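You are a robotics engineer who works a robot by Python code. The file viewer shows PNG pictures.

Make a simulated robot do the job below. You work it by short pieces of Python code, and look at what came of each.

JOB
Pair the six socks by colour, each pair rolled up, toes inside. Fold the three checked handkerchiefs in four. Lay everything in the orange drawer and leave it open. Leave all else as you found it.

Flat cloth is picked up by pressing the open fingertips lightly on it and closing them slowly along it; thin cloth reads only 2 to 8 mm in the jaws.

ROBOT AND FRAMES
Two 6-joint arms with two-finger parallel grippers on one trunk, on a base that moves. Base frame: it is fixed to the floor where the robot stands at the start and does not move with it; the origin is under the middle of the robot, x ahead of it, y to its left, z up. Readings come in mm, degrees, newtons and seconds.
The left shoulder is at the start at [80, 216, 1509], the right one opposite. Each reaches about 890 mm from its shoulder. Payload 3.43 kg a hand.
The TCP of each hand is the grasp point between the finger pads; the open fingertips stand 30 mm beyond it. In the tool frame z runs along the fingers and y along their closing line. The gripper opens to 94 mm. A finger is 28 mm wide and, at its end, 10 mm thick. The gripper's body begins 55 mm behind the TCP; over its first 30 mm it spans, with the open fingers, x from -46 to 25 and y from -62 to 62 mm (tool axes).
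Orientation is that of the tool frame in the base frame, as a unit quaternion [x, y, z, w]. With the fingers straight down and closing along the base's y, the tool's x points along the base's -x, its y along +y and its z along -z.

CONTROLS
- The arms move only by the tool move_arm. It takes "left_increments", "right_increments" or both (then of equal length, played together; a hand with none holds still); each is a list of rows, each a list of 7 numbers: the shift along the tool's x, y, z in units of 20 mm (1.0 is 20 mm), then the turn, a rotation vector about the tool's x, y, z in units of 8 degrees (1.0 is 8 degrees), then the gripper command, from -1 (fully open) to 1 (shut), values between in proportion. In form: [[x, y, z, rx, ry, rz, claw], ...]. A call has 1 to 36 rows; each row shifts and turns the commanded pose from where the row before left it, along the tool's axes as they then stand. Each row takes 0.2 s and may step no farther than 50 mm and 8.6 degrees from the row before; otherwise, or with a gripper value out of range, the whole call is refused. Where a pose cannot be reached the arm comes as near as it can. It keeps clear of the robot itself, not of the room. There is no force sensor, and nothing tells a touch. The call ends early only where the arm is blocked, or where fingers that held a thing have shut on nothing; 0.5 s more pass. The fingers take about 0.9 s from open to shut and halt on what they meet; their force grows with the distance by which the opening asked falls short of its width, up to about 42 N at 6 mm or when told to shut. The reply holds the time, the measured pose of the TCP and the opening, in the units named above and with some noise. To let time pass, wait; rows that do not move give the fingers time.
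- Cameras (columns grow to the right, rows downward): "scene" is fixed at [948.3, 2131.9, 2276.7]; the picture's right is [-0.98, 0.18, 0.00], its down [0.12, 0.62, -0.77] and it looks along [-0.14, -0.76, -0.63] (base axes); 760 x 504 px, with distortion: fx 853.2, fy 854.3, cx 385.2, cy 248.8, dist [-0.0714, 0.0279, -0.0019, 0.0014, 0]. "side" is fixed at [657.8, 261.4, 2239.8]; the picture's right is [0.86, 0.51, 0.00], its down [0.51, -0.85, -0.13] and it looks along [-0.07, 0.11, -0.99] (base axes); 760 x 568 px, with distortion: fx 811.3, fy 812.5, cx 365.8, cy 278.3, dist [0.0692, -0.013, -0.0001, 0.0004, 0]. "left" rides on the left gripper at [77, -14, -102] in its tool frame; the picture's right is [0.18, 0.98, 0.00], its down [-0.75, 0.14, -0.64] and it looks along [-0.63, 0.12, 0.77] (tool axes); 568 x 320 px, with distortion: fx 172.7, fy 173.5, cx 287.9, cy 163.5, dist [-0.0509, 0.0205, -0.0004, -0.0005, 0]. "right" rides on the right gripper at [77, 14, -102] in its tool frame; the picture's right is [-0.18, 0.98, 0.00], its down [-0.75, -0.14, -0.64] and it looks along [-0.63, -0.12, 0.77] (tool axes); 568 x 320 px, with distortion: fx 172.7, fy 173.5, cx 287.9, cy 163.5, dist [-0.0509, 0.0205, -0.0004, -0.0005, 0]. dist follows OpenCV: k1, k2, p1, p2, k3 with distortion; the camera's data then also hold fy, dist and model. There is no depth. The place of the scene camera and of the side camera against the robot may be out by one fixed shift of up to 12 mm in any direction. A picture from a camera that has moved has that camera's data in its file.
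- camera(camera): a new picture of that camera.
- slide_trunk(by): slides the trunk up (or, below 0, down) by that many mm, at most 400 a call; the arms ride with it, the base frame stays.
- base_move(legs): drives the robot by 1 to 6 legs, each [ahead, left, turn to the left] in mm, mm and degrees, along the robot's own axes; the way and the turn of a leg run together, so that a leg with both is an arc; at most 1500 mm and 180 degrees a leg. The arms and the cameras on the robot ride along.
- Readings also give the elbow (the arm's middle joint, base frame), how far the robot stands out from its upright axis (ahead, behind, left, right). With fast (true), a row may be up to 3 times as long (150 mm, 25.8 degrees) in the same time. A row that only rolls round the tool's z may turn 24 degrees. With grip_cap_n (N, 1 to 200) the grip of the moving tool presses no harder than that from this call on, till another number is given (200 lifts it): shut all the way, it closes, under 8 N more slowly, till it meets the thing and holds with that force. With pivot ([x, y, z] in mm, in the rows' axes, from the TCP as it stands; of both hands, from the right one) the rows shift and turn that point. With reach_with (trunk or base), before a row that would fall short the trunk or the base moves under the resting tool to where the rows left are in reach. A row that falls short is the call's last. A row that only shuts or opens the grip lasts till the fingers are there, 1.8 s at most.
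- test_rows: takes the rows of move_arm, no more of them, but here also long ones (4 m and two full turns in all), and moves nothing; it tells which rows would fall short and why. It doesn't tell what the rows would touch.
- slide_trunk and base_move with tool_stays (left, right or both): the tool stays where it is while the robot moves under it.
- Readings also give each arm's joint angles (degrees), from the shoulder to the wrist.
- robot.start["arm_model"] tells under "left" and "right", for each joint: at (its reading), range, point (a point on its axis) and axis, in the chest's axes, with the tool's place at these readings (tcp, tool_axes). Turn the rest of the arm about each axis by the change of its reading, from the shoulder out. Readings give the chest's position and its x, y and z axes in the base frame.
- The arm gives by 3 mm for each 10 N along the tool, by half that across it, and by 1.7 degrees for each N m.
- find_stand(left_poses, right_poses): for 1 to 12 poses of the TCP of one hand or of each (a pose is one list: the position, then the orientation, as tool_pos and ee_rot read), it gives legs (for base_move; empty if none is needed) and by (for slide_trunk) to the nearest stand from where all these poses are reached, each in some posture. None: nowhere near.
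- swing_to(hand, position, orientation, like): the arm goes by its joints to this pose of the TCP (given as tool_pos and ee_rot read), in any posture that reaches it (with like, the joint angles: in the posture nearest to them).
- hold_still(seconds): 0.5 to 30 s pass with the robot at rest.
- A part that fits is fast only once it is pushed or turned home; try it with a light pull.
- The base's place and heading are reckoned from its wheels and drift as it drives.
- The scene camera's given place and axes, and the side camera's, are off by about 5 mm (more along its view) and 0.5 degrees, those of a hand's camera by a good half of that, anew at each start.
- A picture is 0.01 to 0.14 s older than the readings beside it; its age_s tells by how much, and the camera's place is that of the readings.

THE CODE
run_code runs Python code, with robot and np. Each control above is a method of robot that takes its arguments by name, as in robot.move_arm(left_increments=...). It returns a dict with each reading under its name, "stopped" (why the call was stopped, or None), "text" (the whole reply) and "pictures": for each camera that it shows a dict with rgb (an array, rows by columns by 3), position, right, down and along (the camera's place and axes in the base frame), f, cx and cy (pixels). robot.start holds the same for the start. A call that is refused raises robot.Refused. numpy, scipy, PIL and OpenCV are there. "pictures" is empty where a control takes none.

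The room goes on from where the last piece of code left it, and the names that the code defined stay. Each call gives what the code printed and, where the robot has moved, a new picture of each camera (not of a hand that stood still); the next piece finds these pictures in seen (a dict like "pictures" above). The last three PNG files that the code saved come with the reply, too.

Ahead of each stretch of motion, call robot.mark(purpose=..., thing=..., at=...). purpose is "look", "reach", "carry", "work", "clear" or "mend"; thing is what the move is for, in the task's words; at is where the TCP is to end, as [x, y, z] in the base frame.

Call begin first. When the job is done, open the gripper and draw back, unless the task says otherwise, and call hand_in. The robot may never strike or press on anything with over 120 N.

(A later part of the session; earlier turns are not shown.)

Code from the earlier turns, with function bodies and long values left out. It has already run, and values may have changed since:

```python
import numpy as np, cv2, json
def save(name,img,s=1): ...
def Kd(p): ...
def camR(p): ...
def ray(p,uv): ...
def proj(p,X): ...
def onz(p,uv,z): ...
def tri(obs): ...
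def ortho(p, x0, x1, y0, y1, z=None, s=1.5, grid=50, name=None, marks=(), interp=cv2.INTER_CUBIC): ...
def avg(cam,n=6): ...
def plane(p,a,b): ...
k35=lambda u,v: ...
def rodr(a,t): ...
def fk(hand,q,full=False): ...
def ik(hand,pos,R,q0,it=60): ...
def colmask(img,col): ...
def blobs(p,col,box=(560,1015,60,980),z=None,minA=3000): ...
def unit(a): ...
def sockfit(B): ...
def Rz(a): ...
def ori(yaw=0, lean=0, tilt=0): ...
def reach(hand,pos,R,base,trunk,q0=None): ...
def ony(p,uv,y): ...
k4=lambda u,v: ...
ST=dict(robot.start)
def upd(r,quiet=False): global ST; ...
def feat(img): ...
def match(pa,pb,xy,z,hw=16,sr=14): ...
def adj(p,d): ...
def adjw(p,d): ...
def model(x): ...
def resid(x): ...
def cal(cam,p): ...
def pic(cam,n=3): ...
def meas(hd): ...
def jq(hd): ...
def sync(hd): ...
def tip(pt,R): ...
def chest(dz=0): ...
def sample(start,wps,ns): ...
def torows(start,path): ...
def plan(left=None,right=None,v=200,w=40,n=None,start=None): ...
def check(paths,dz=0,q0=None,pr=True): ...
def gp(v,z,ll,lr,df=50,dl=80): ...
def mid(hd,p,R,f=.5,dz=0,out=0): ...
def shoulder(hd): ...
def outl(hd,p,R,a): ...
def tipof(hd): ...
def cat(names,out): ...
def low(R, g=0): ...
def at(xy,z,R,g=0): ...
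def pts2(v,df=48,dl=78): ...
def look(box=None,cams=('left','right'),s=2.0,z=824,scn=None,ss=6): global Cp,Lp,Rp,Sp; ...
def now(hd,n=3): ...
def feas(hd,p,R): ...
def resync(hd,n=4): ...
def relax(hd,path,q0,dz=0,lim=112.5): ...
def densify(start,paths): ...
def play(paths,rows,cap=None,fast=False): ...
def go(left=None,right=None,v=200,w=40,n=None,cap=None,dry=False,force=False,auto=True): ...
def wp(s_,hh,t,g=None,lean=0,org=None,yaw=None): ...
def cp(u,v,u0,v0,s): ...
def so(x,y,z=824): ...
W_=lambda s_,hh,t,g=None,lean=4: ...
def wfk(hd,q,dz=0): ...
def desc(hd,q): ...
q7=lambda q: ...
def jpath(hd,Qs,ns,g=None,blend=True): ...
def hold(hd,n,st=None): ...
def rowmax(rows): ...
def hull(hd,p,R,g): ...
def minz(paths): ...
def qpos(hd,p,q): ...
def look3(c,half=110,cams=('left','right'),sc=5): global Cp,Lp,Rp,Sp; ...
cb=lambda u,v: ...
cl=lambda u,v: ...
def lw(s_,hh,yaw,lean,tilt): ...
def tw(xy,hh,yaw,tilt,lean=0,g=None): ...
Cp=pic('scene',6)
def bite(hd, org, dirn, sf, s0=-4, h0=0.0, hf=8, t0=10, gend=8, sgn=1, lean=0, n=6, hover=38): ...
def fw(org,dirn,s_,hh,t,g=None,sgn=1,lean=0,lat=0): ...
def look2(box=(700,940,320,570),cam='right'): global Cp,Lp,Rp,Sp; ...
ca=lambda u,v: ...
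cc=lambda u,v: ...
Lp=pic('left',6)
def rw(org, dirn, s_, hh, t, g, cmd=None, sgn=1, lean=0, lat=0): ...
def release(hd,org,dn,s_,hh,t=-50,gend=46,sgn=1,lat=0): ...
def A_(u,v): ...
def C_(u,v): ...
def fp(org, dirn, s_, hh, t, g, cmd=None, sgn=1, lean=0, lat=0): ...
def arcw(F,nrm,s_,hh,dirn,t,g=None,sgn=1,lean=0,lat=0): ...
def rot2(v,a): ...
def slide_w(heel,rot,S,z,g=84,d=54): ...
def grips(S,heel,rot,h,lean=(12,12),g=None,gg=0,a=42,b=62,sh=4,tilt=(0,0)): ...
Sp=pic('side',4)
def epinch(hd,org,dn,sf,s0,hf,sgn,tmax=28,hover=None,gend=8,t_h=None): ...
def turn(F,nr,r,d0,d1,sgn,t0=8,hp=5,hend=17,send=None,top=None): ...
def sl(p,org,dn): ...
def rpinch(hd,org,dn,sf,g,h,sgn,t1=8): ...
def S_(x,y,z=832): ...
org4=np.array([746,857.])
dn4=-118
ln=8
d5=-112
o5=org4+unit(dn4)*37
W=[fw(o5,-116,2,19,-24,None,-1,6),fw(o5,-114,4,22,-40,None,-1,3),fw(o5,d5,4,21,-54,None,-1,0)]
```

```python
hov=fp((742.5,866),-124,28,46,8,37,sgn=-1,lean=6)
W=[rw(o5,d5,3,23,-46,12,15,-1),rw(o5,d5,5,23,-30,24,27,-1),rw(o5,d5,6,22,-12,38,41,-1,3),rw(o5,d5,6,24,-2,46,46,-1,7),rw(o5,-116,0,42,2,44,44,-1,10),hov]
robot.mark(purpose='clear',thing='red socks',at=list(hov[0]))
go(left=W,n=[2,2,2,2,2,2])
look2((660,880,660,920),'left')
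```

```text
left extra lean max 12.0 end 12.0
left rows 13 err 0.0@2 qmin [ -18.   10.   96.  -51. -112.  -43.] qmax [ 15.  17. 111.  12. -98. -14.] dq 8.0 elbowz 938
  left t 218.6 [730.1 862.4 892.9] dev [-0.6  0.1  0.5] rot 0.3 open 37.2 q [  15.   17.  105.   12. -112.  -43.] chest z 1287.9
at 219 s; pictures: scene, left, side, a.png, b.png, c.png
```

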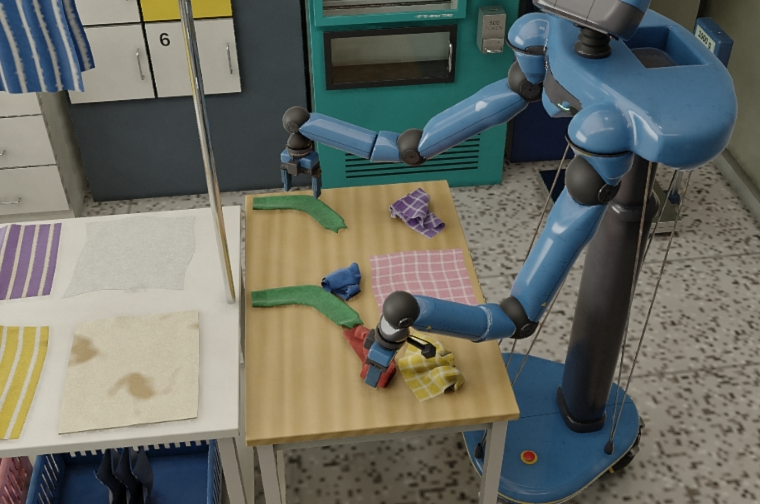

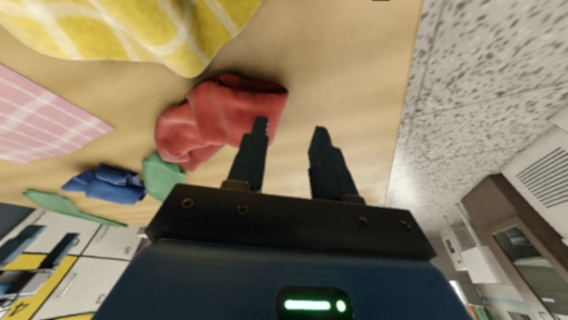

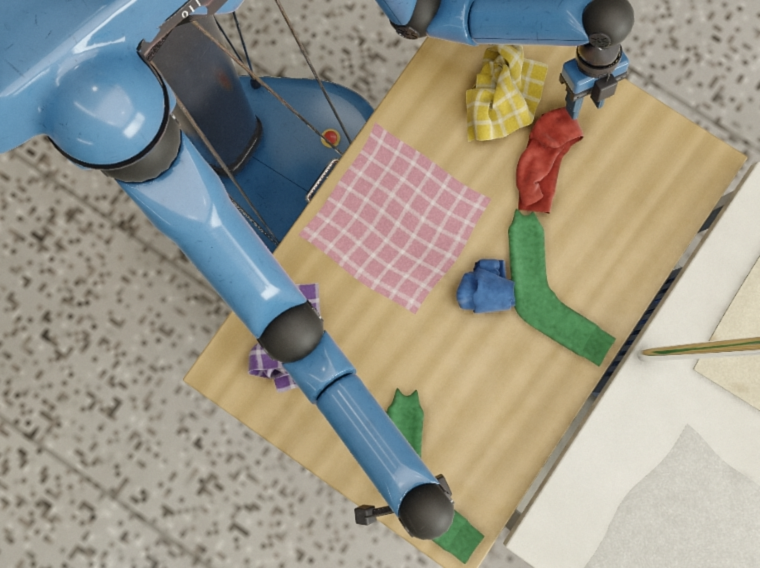

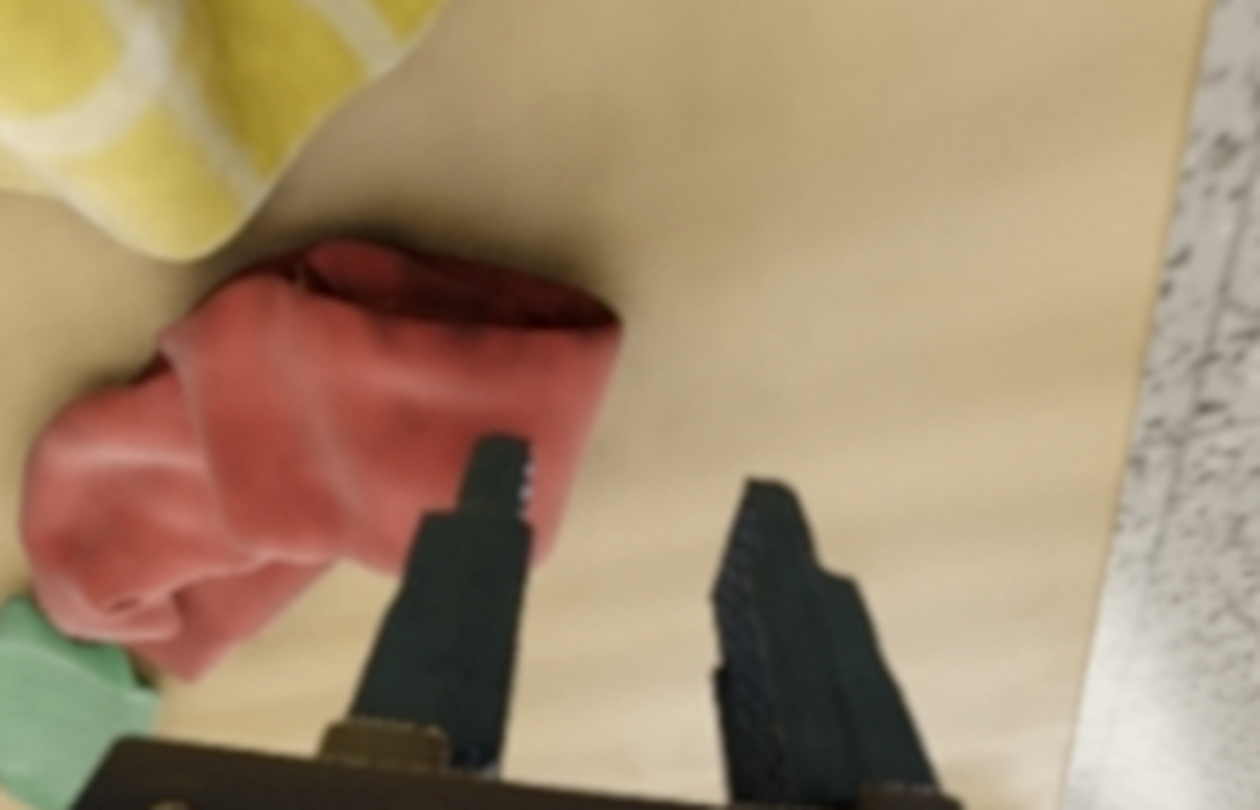

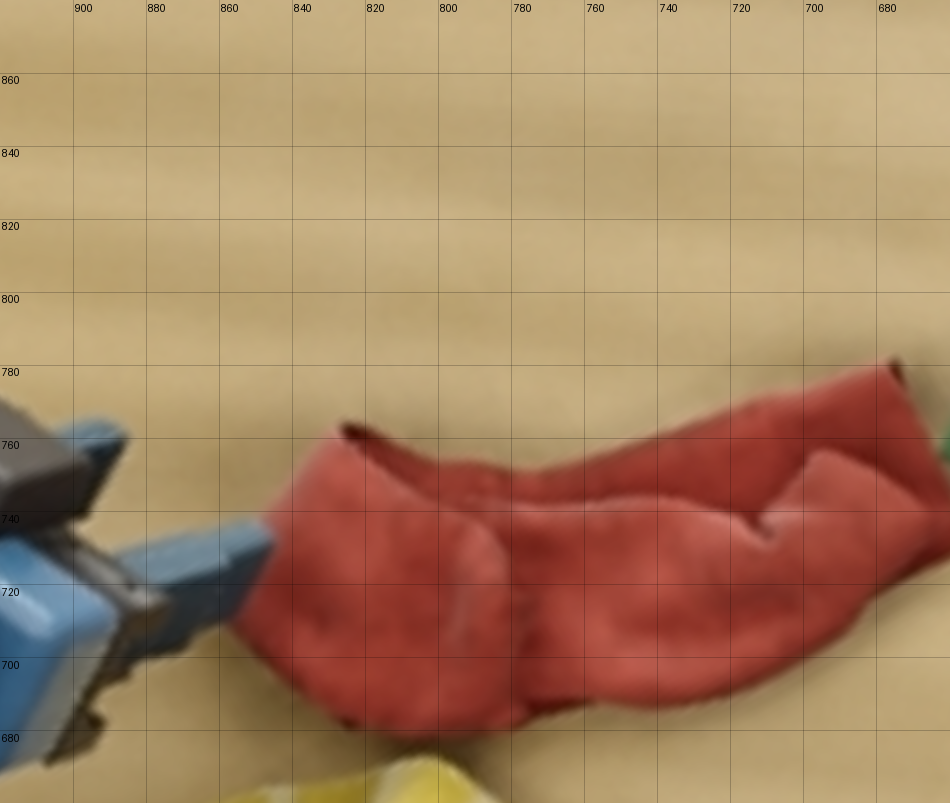

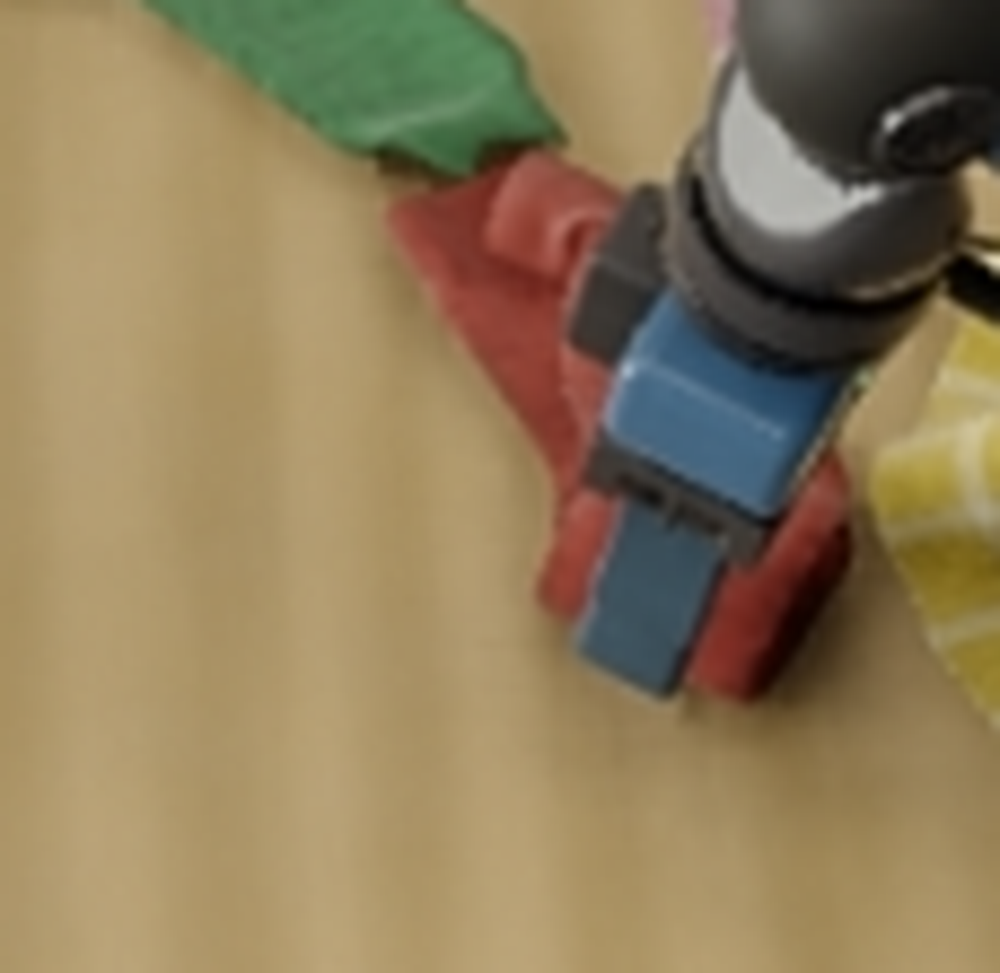

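```python
for nm,uv,z in[('loop L',(622,322),831),('loop M',(590,440),836),('loop R',(548,560),840),('front L',(160,335),836),('front M',(205,460),838),('front R',(235,548),838),('cuff R',(190,682),822)]:
    print(nm,onz(Lp,A_(*uv),z))
print(tri([(Lp,A_(622,322)),(Cp,C_(748,700))]),tri([(Sp,S_(762,826)),(Cp,C_(540,595))]))
ortho(Sp,660,880,600,880,z=826,s=3.4,grid=20,name='b.png')
```

```text
loop L [717.1 864.8 831. ]
loop M [737.1 848.4 836. ]
loop R [763.9 823.9 840. ]
front L [680.9 781.6 836. ]
front M [706.9 766.1 838. ]
front R [731.5 749.6 838. ]
cuff R [790.2 656.8 822. ]
(array([717. , 865.3, 829.4]), [np.float64(1.2), np.float64(1.2)]) (array([762.6, 825.3, 833.5]), [np.float64(0.7), np.float64(0.7)])
at 219 s; pictures: b.png
```

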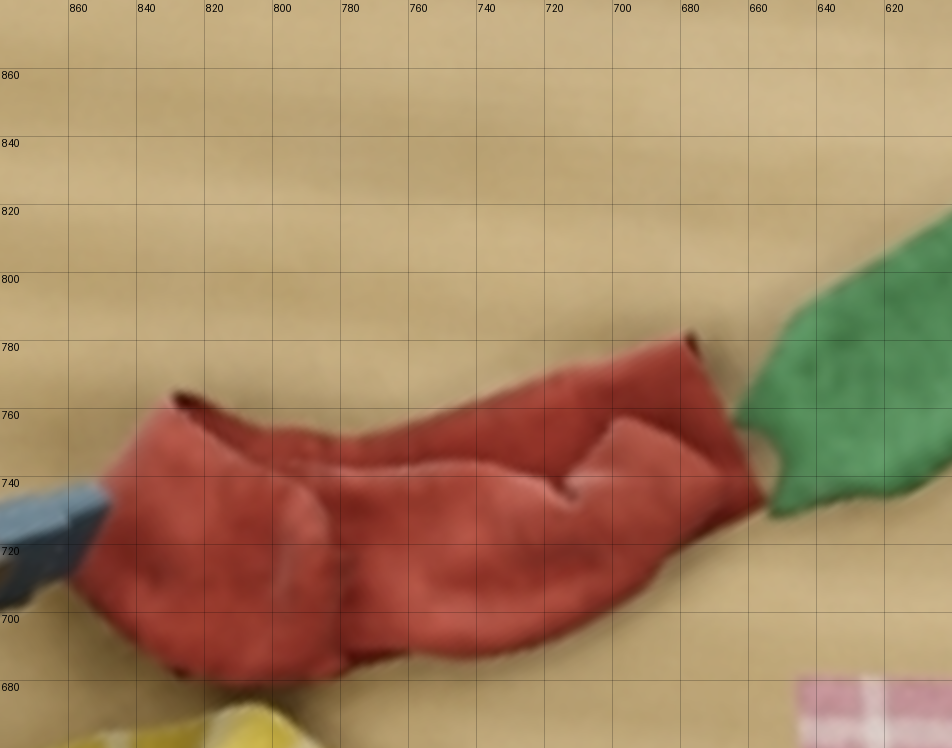

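```python
org=np.array([740,845.]);dn=-128;sf=29;ln=14
A=[fp(org,dn,sf,34,7,37,None,-1,ln+3),fp(org,dn,sf,9.5,7,37,None,-1,ln)]
B=[fp(org,dn,sf,9.5,10,25,None,-1,ln),fp(org,dn,sf,9.5,16,11,6,-1,ln),fp(org,dn,sf,9.5,18,8,0,-1,ln)]
robot.mark(purpose='reach',thing='red socks: rear edge of the roll',at=list(A[-1][0]))
go(left=A,n=[1,2]);go(left=B,n=[1,2,1])
print(ST['left_opening'])
look2((660,880,660,920),'left')
```

```text
left rows 4 err 0.2@3 qmin [  14.   18.   97.   16. -112.  -44.] qmax [  16.   18.  103.   19. -110.  -43.] dq 4.0 elbowz 955
  left t 219.7 [730.  844.2 858.6] dev [0.1 0.3 2.5] rot 0.3 open 37.2 q [  15.   18.   97.   16. -111.  -44.] chest z 1288.0
left extra lean max 6.0 end 6.0
left rows 4 err 0.3@0 qmin [  15.   18.   95.   19. -112.  -43.] qmax [  17.   19.   96.   25. -111.  -43.] dq 2.0 elbowz 954
  left t 221.2 [721.2 837.3 858.8] dev [-0.2  0.8  2.9] rot 0.1 open 7.0 q [  17.   18.   96.   25. -112.  -43.] chest z 1287.9
7.0
at 221 s; pictures: scene, left, side, a.png, b.png, c.png
```

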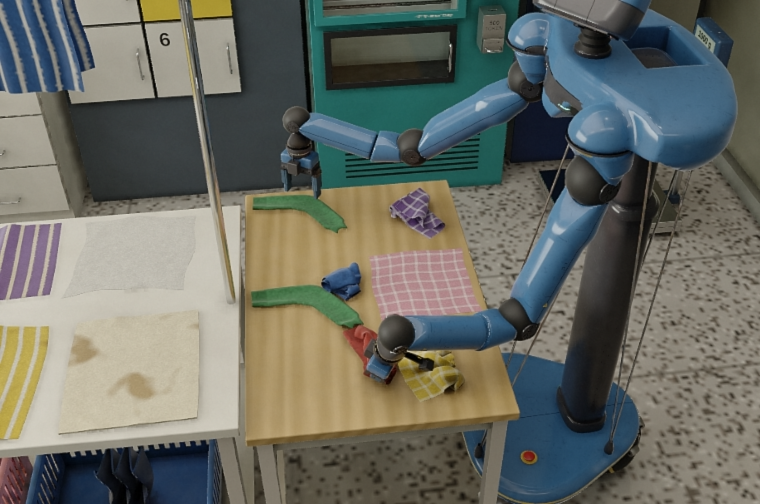

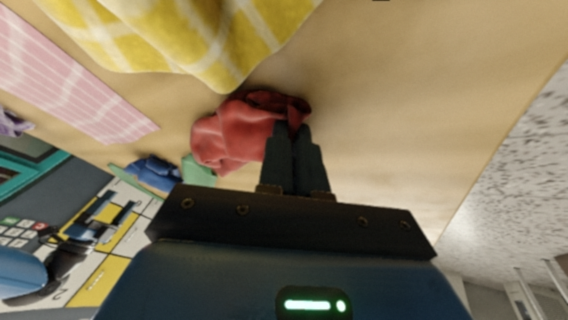

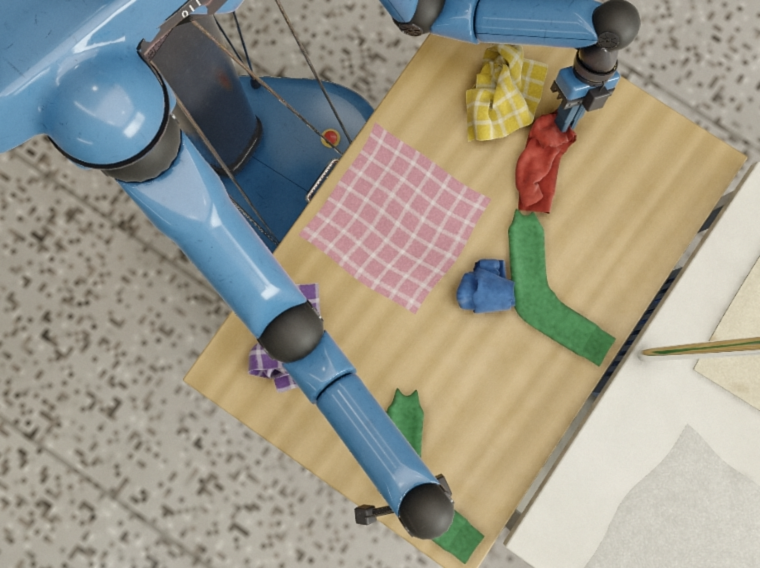

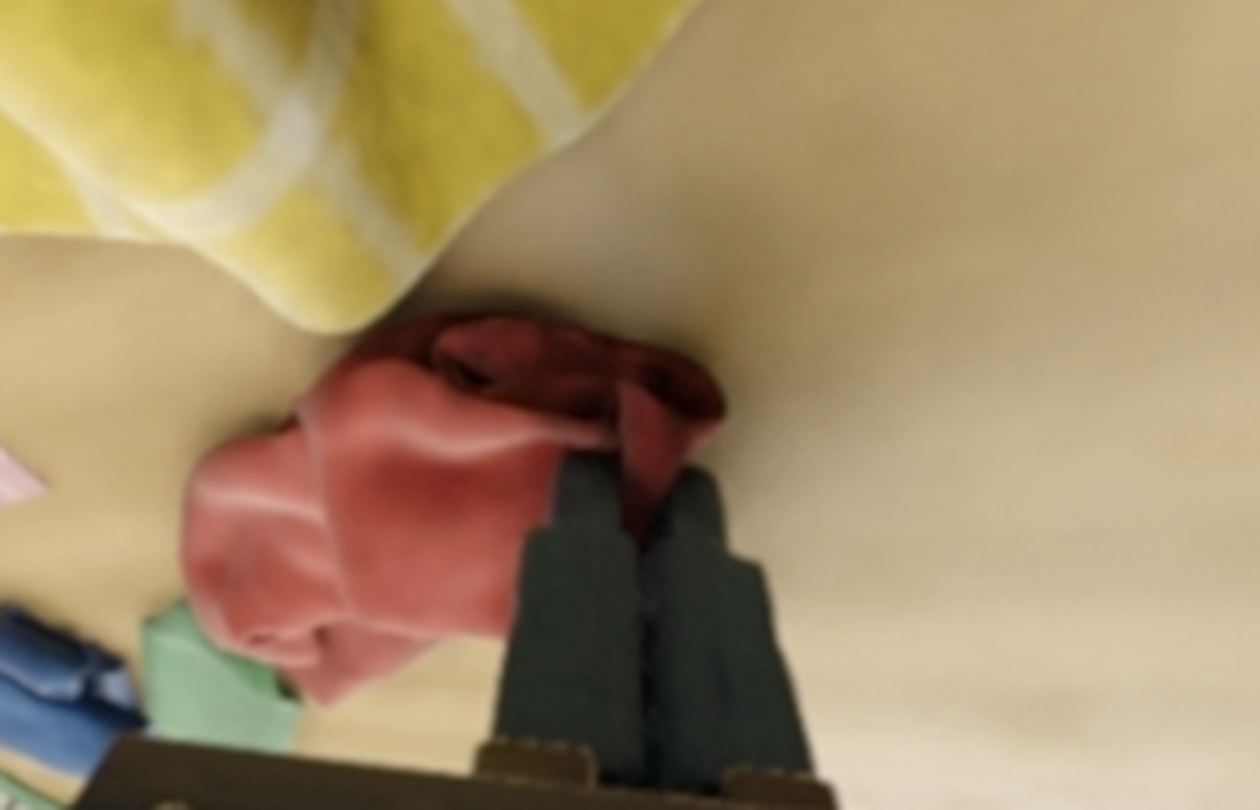

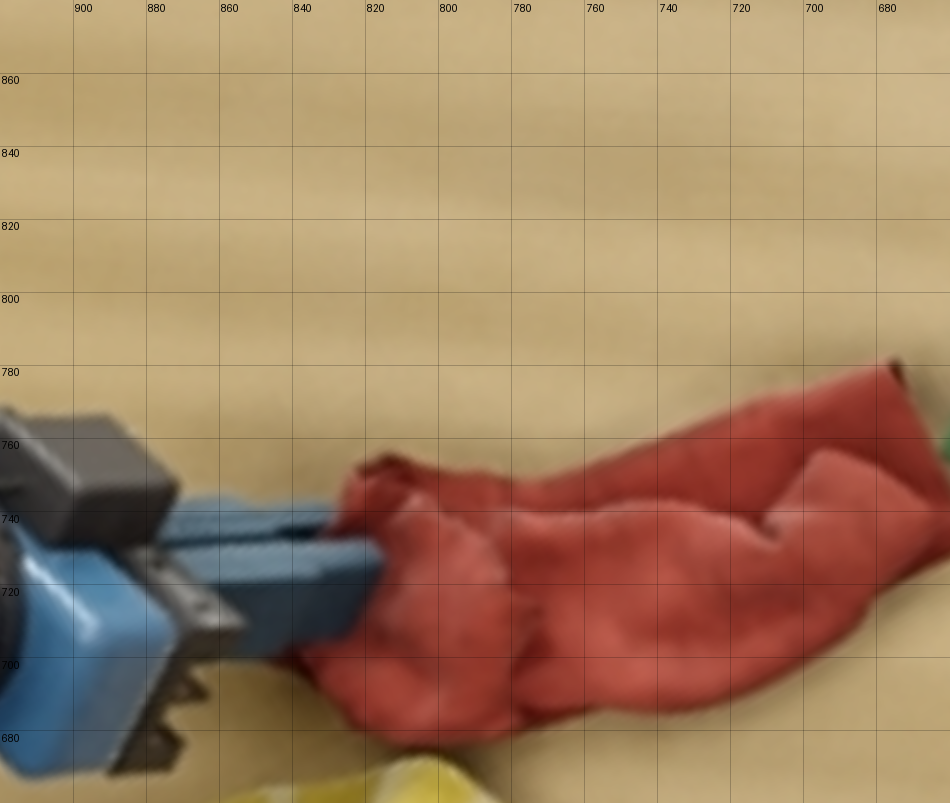

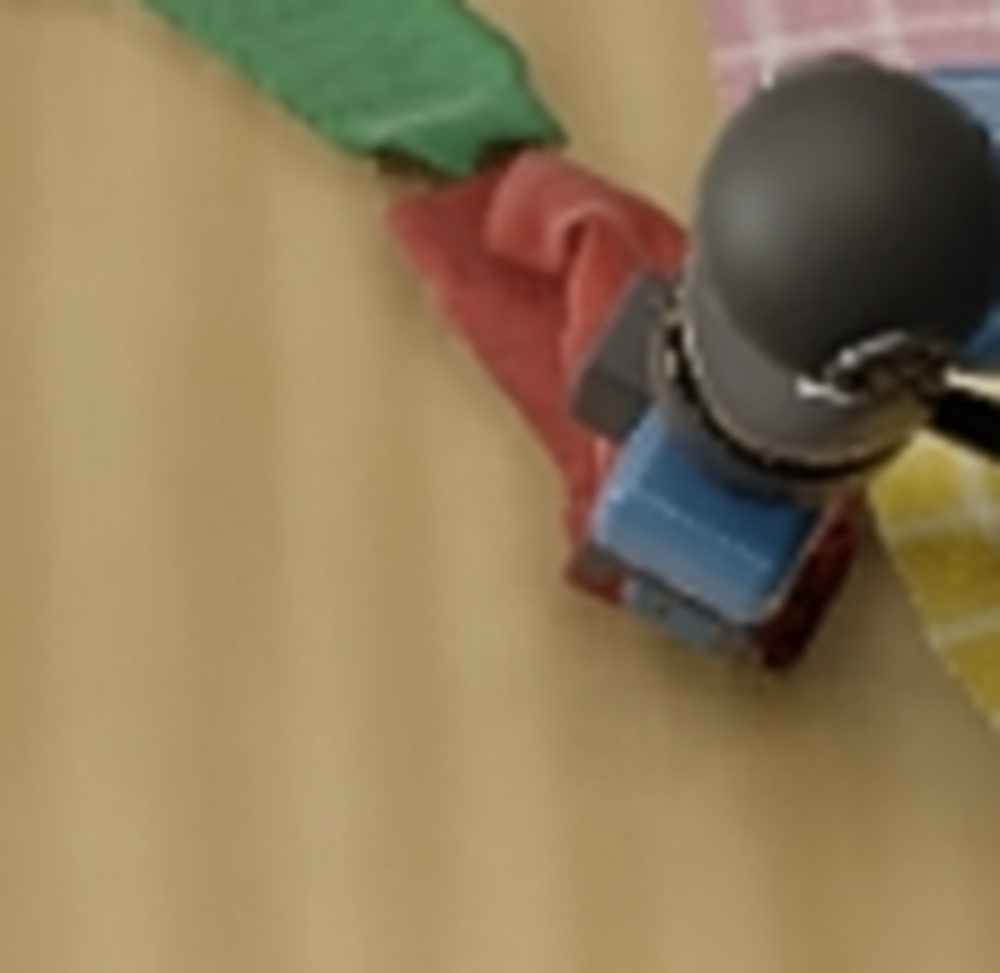

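```python
P=np.array([753,857.]);nr=-104;r_=46;F=P+unit(nr)*r_
def turn2(F,nr,r,d0,d1,sgn,hp=8,hend=23,send=None,top=None,lean=(0,0),t0=12):
    send=r-6 if send is None else send;top=hp+r*.92 if top is None else top
    S_=[(-r*.9,hp+(top-hp)*.45,t0*.7),(-r*.53,hp+(top-hp)*.86,-5),(0,top,-21),(send*.62,hend+(top-hend)*.68,-37),(send,hend,-48)]
    return [arcw(F,nr,s_,hh,d0+(d1-d0)*f,t,None,sgn,lean[0]+(lean[1]-lean[0])*f) for (s_,hh,t),f in zip(S_,(.08,.28,.55,.82,1))]
W=[fw(P,-140,0,10,14,None,-1,12)]+turn2(F,nr,r_,-140,-82,-1,lean=(12,4))
robot.mark(purpose='work',thing='red socks: roll one half turn over the heel',at=list(W[-1][0]))
go(left=W,n=[3,2,2,3,3,2])
look2((660,880,660,920),'left')
```

```text
left extra lean max 7.5 end 7.5
left rows 16 err 0.0@14 qmin [ -22.   16.   80.  -49. -112.  -59.] qmax [  17.   25.  107.   23. -109.   17.] dq 10.0 elbowz 950
  left t 225.2 [729.8 752.  863.8] dev [-0.8  0.7  0.7] rot 0.2 open 5.2 q [ -22.   22.   80.  -50. -112.   16.] chest z 1287.9
at 226 s; pictures: scene, left, side, a.png, b.png, c.png
```

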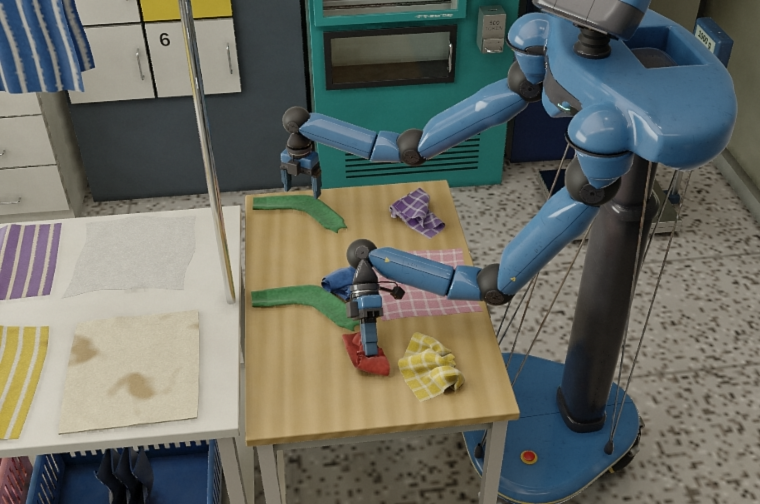

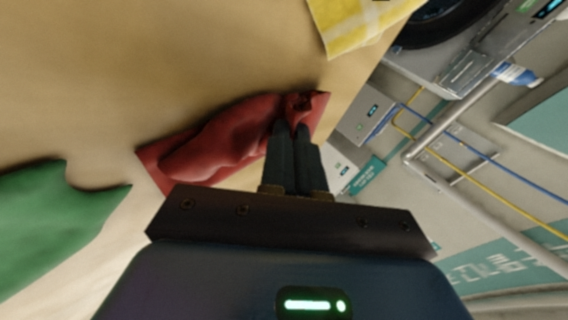

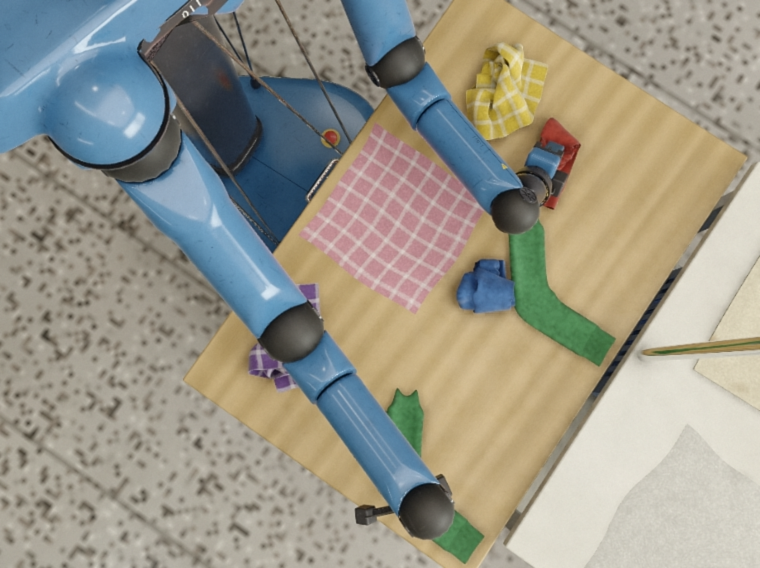

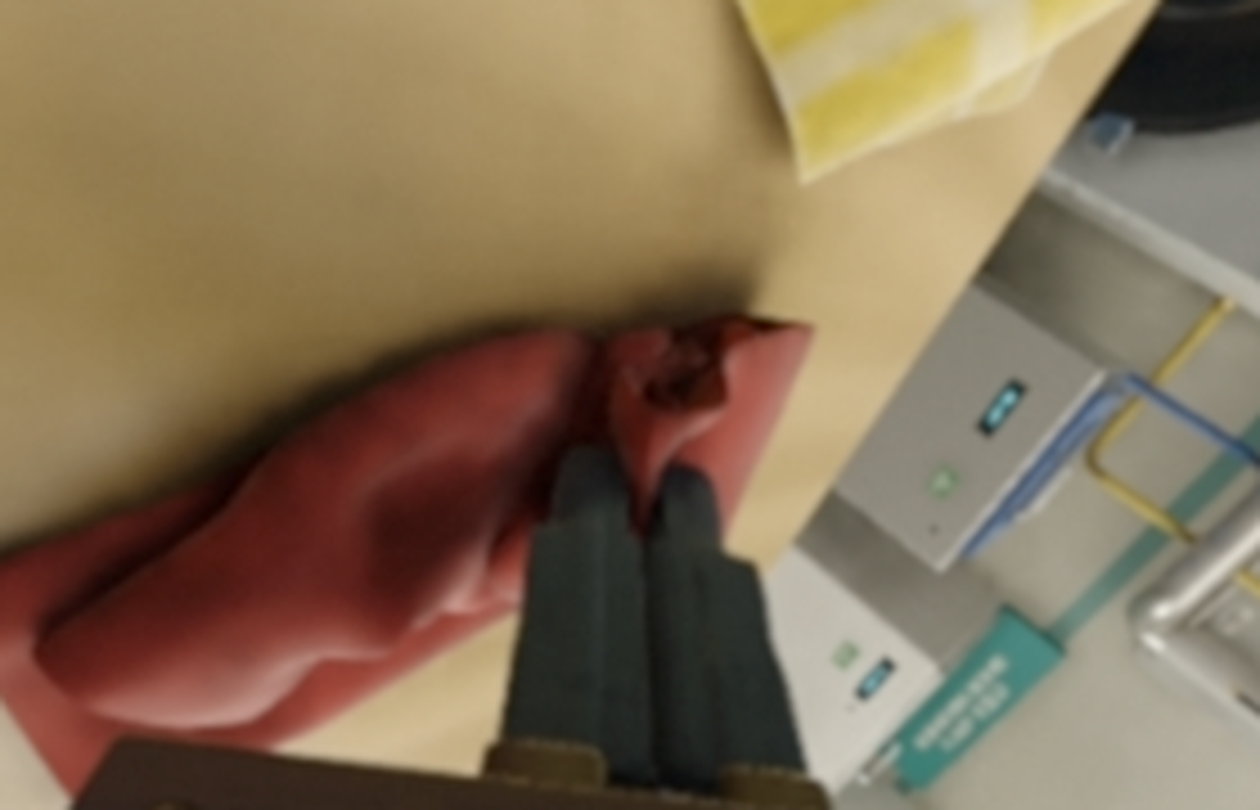

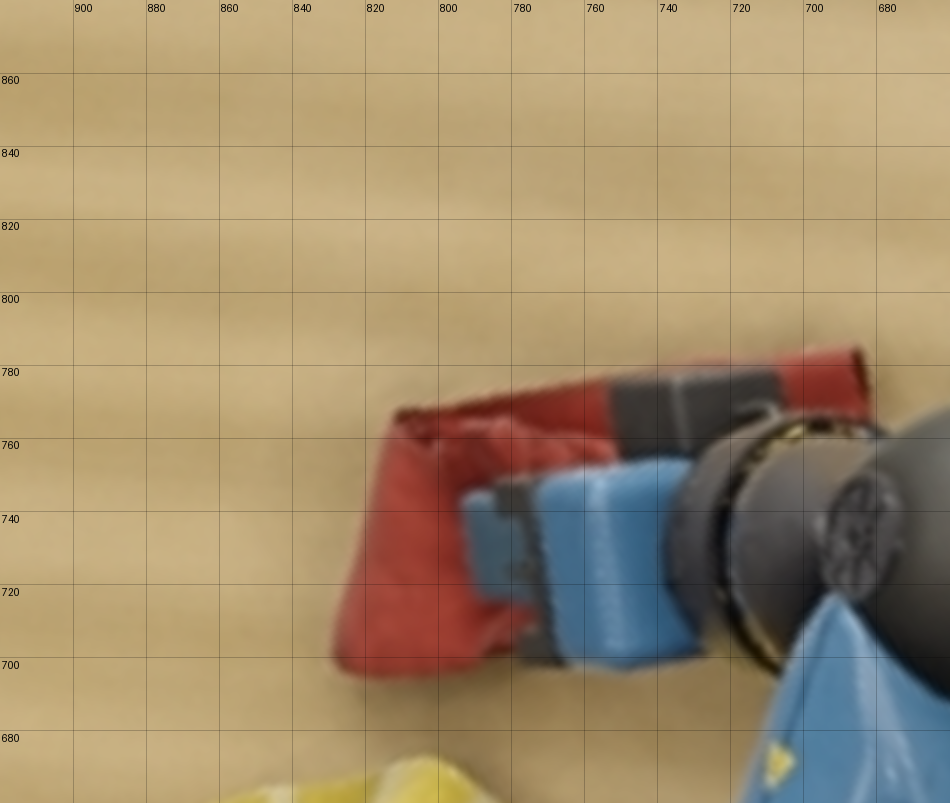

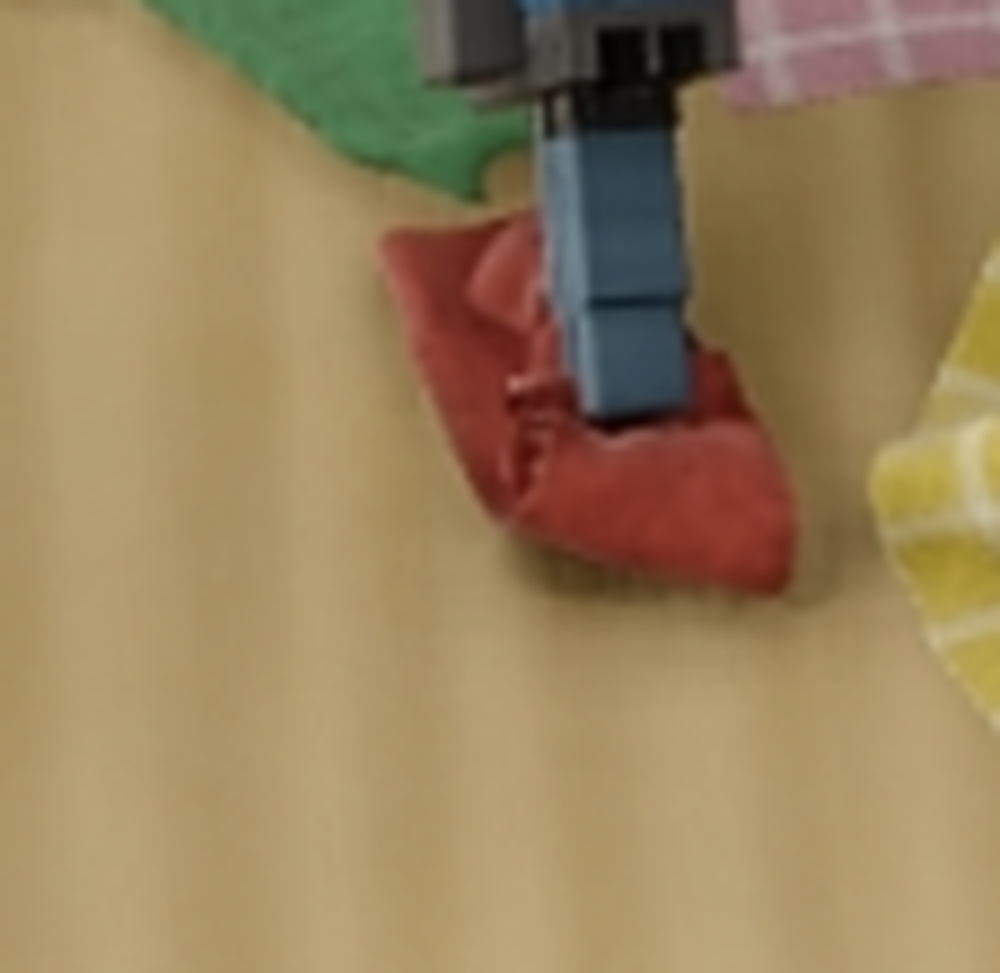

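```python
E=F+unit(nr)*(r_-6);de=-82
hov=fp((731,818),-100,28,50,8,37,None,-1,16)
W=[fp(E,de,3,22,-48,15,18,-1,10),fp(E,de,10,25,-46,24,26,-1,10),fp(E,de,17,38,-40,32,None,-1,12),fp(E,-90,6,54,-18,37,None,-1,14),hov]
robot.mark(purpose='clear',thing='red socks',at=list(hov[0]))
go(left=W,n=[2,1,1,3,3])
look2((660,860,640,880),'left')
```

```text
left extra lean max 3.0 end 0.0
left rows 11 err 0.2@2 qmin [ -22.   14.   80.  -51. -112.  -11.] qmax [  10.   22.  111.   13. -110.   14.] dq 9.0 elbowz 945
  left t 228.8 [721.6 814.6 897.5] dev [-0.3  0.7  1.5] rot 0.2 open 35.9 q [  10.   14.  110.   13. -111.  -11.] chest z 1287.9
at 229 s; pictures: scene, left, side, a.png, b.png, c.png
```

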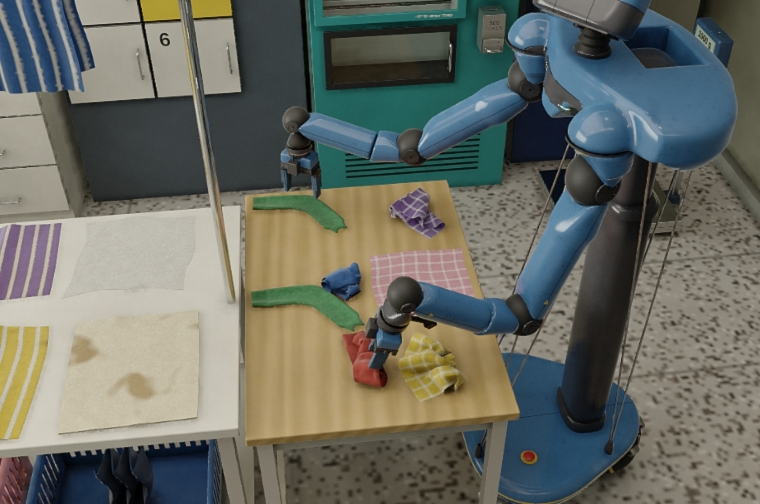

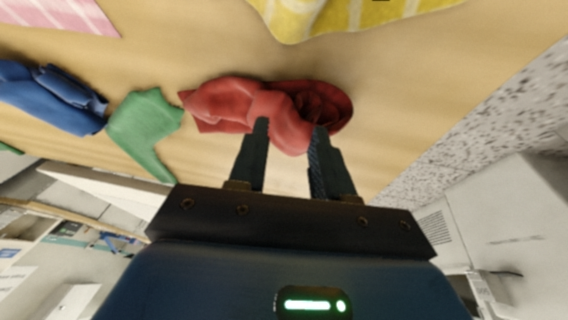

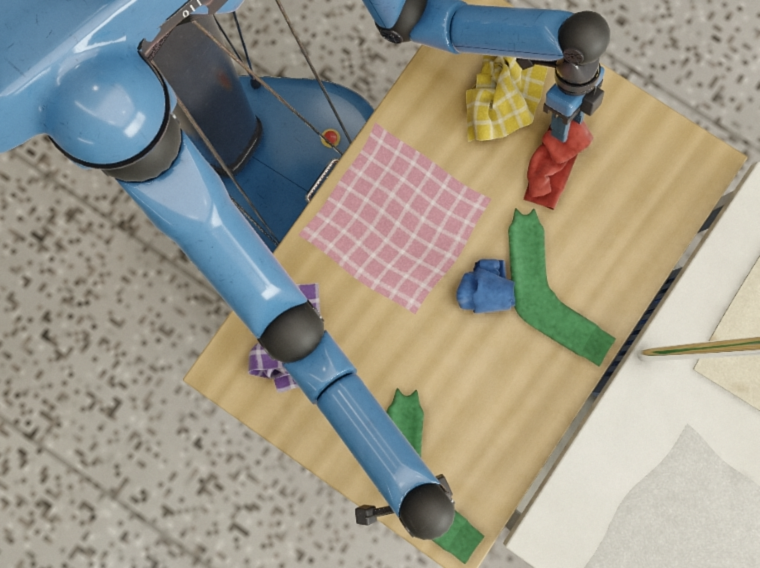

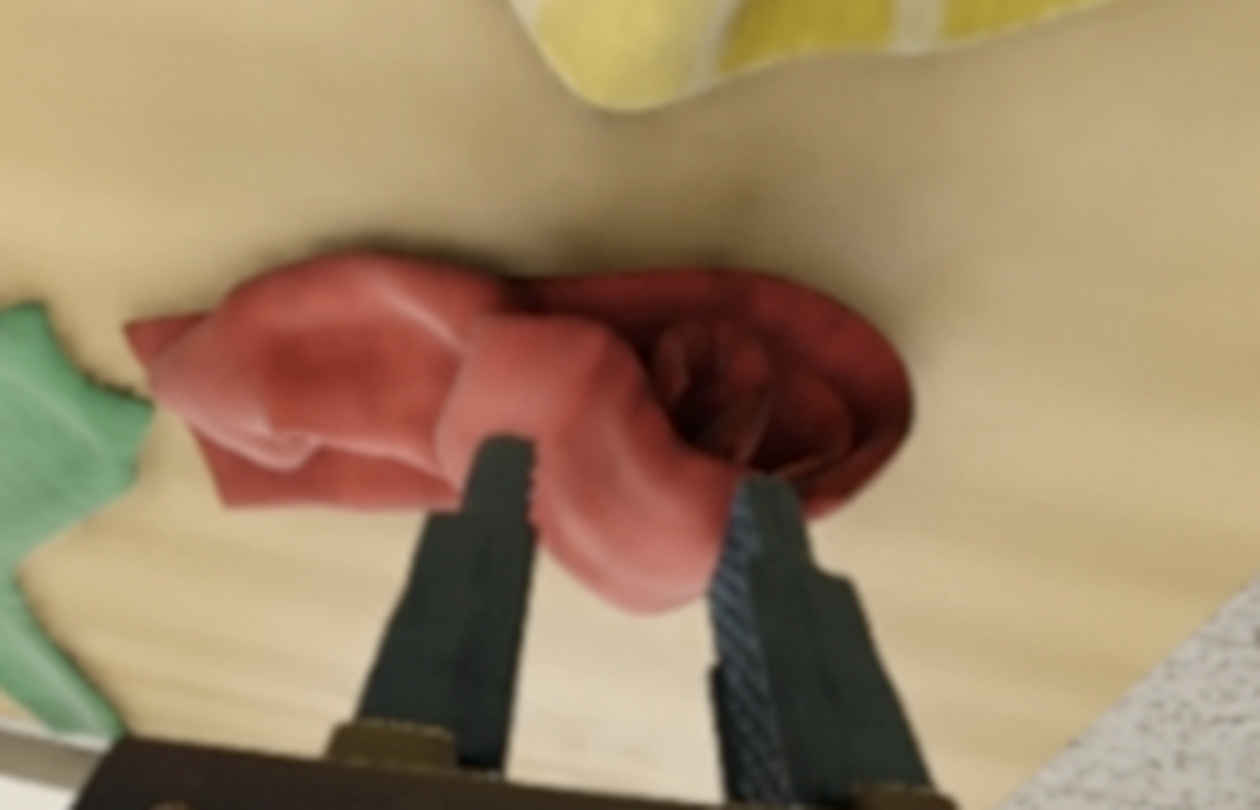

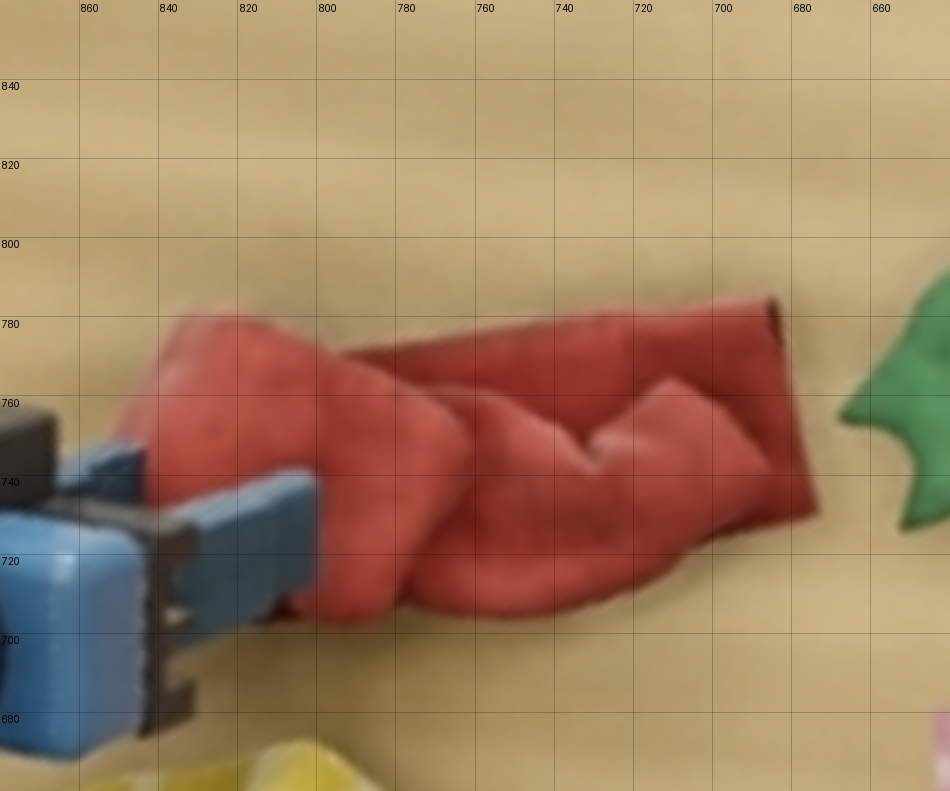

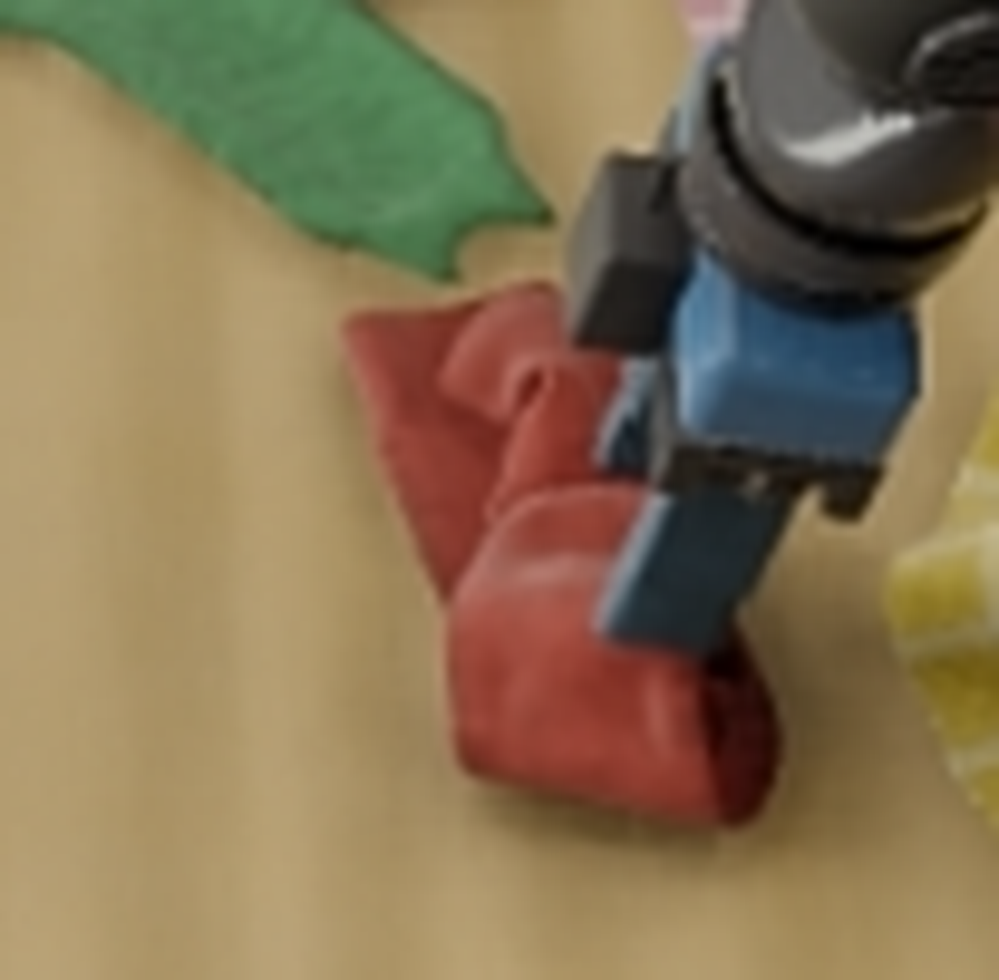

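```python
print('rear L',tri([(Lp,A_(913,410)),(Cp,C_(740,822))]),onz(Lp,A_(913,410),832))
print('rear R',tri([(Sp,S_(779,832)),(Cp,C_(462,770))]))
print('top L',tri([(Lp,A_(745,465)),(Cp,C_(700,680))]))
print('front R',tri([(Sp,S_(750,761)),(Cp,C_(520,495))]))
for nm,uv,z in[('front L',(478,318),838),('front M',(438,430),842),('rear M',(815,520),830),('bottom L',(720,268),822)]:print(nm,onz(Lp,A_(*uv),z))
save('a.png',np.clip((Lp['rgb'][65:170,215:375].astype(float)-10)*1.9,0,255),8)
```

```text
rear L (array([720.3, 863.8, 832.9]), [np.float64(2.5), np.float64(2.5)]) [723.5 862.9 832. ]
rear R (array([778.9, 833.8, 827.8]), [np.float64(0.4), np.float64(0.4)])
top L (array([724.5, 832.7, 850.3]), [np.float64(3.7), np.float64(3.7)])
front R (array([750.9, 758.9, 837.4]), [np.float64(1.3), np.float64(1.3)])
front L [710.3 773.7 838. ]
front M [736.5 761.7 842. ]
rear M [759.6 850.  830. ]
bottom L [703.6 819.6 822. ]
at 229 s; pictures: a.png
```

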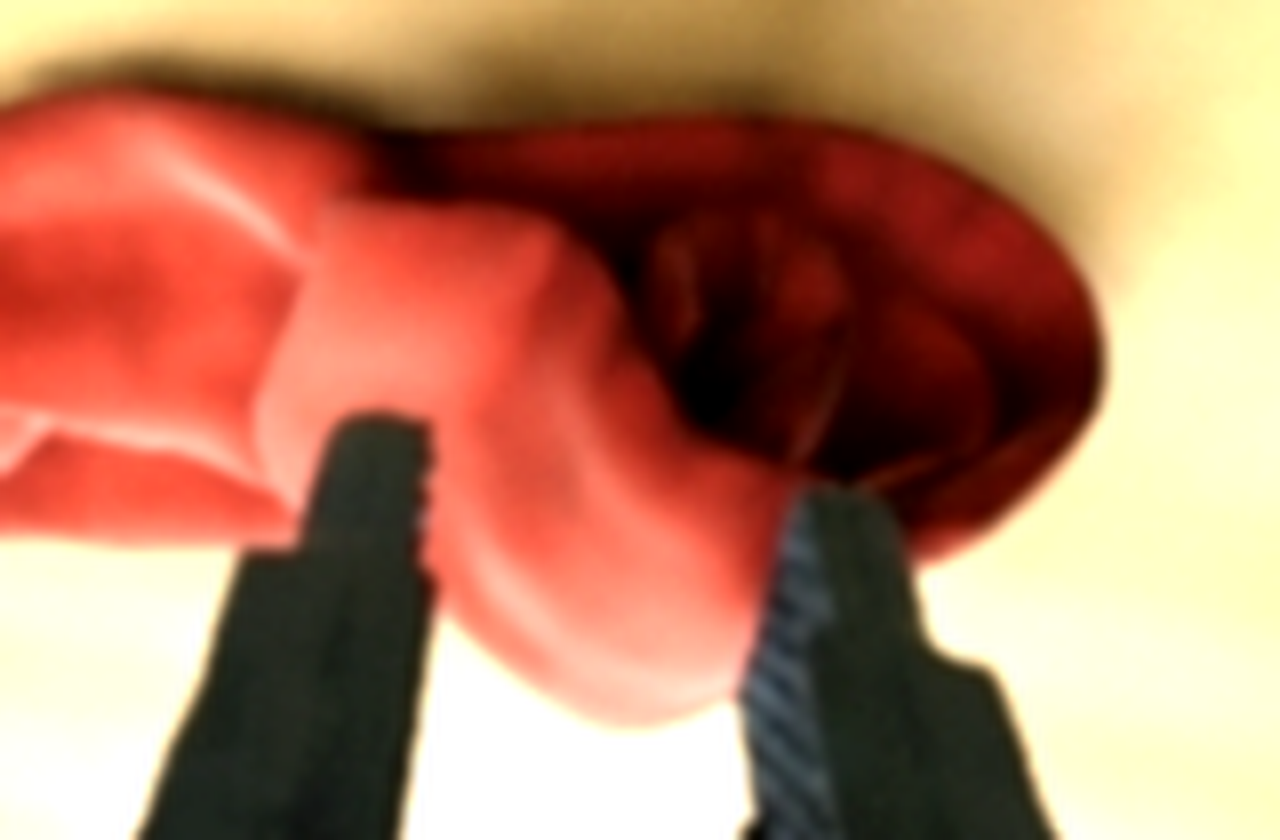

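```python
org4=np.array([749,850.]);dn4=-102;ln=8
W=[rw(org4,dn4,18,48,0,84,None,-1,ln+6),rw(org4,dn4,19,12.5,-1,84,None,-1,ln)]
robot.mark(purpose='mend',thing='red socks: tuck the lower toe in again',at=list(W[-1][0]))
go(left=W,n=[3,3])
go(left=[rw(org4,dn4,19,12.5,-1.5,56,None,-1,ln),rw(org4,dn4,20,13,-4,26,None,-1,ln),rw(org4,dn4,20,13,-8,11,4,-1,ln),rw(org4,dn4,20,13.5,-11,7,0,-1,ln)],n=[2,2,1,1])
look2((660,860,660,900),'left')
```

```text
left rows 6 err 0.3@0 qmin [   2.   14.  101.    1. -111.  -12.] qmax [   8.   16.  110.   10. -109.  -12.] dq 3.0 elbowz 946
  left t 230.5 [731.7 790.9 862.4] dev [-0.4  0.2  0.9] rot 0.4 open 83.7 q [   2.   16.  102.    0. -109.  -12.] chest z 1287.9
left rows 6 err 0.1@1 qmin [   1.   16.  100.   -9. -109.  -16.] qmax [   4.   17.  101.    1. -107.  -13.] dq 4.0 elbowz 950
  left t 232.8 [738.4 823.  863.1] dev [-0.5  0.6  1.1] rot 0.3 open 10.3 q [   1.   16.  101.   -9. -107.  -16.] chest z 1287.9
at 233 s; pictures: scene, left, side, a.png, b.png, c.png
```

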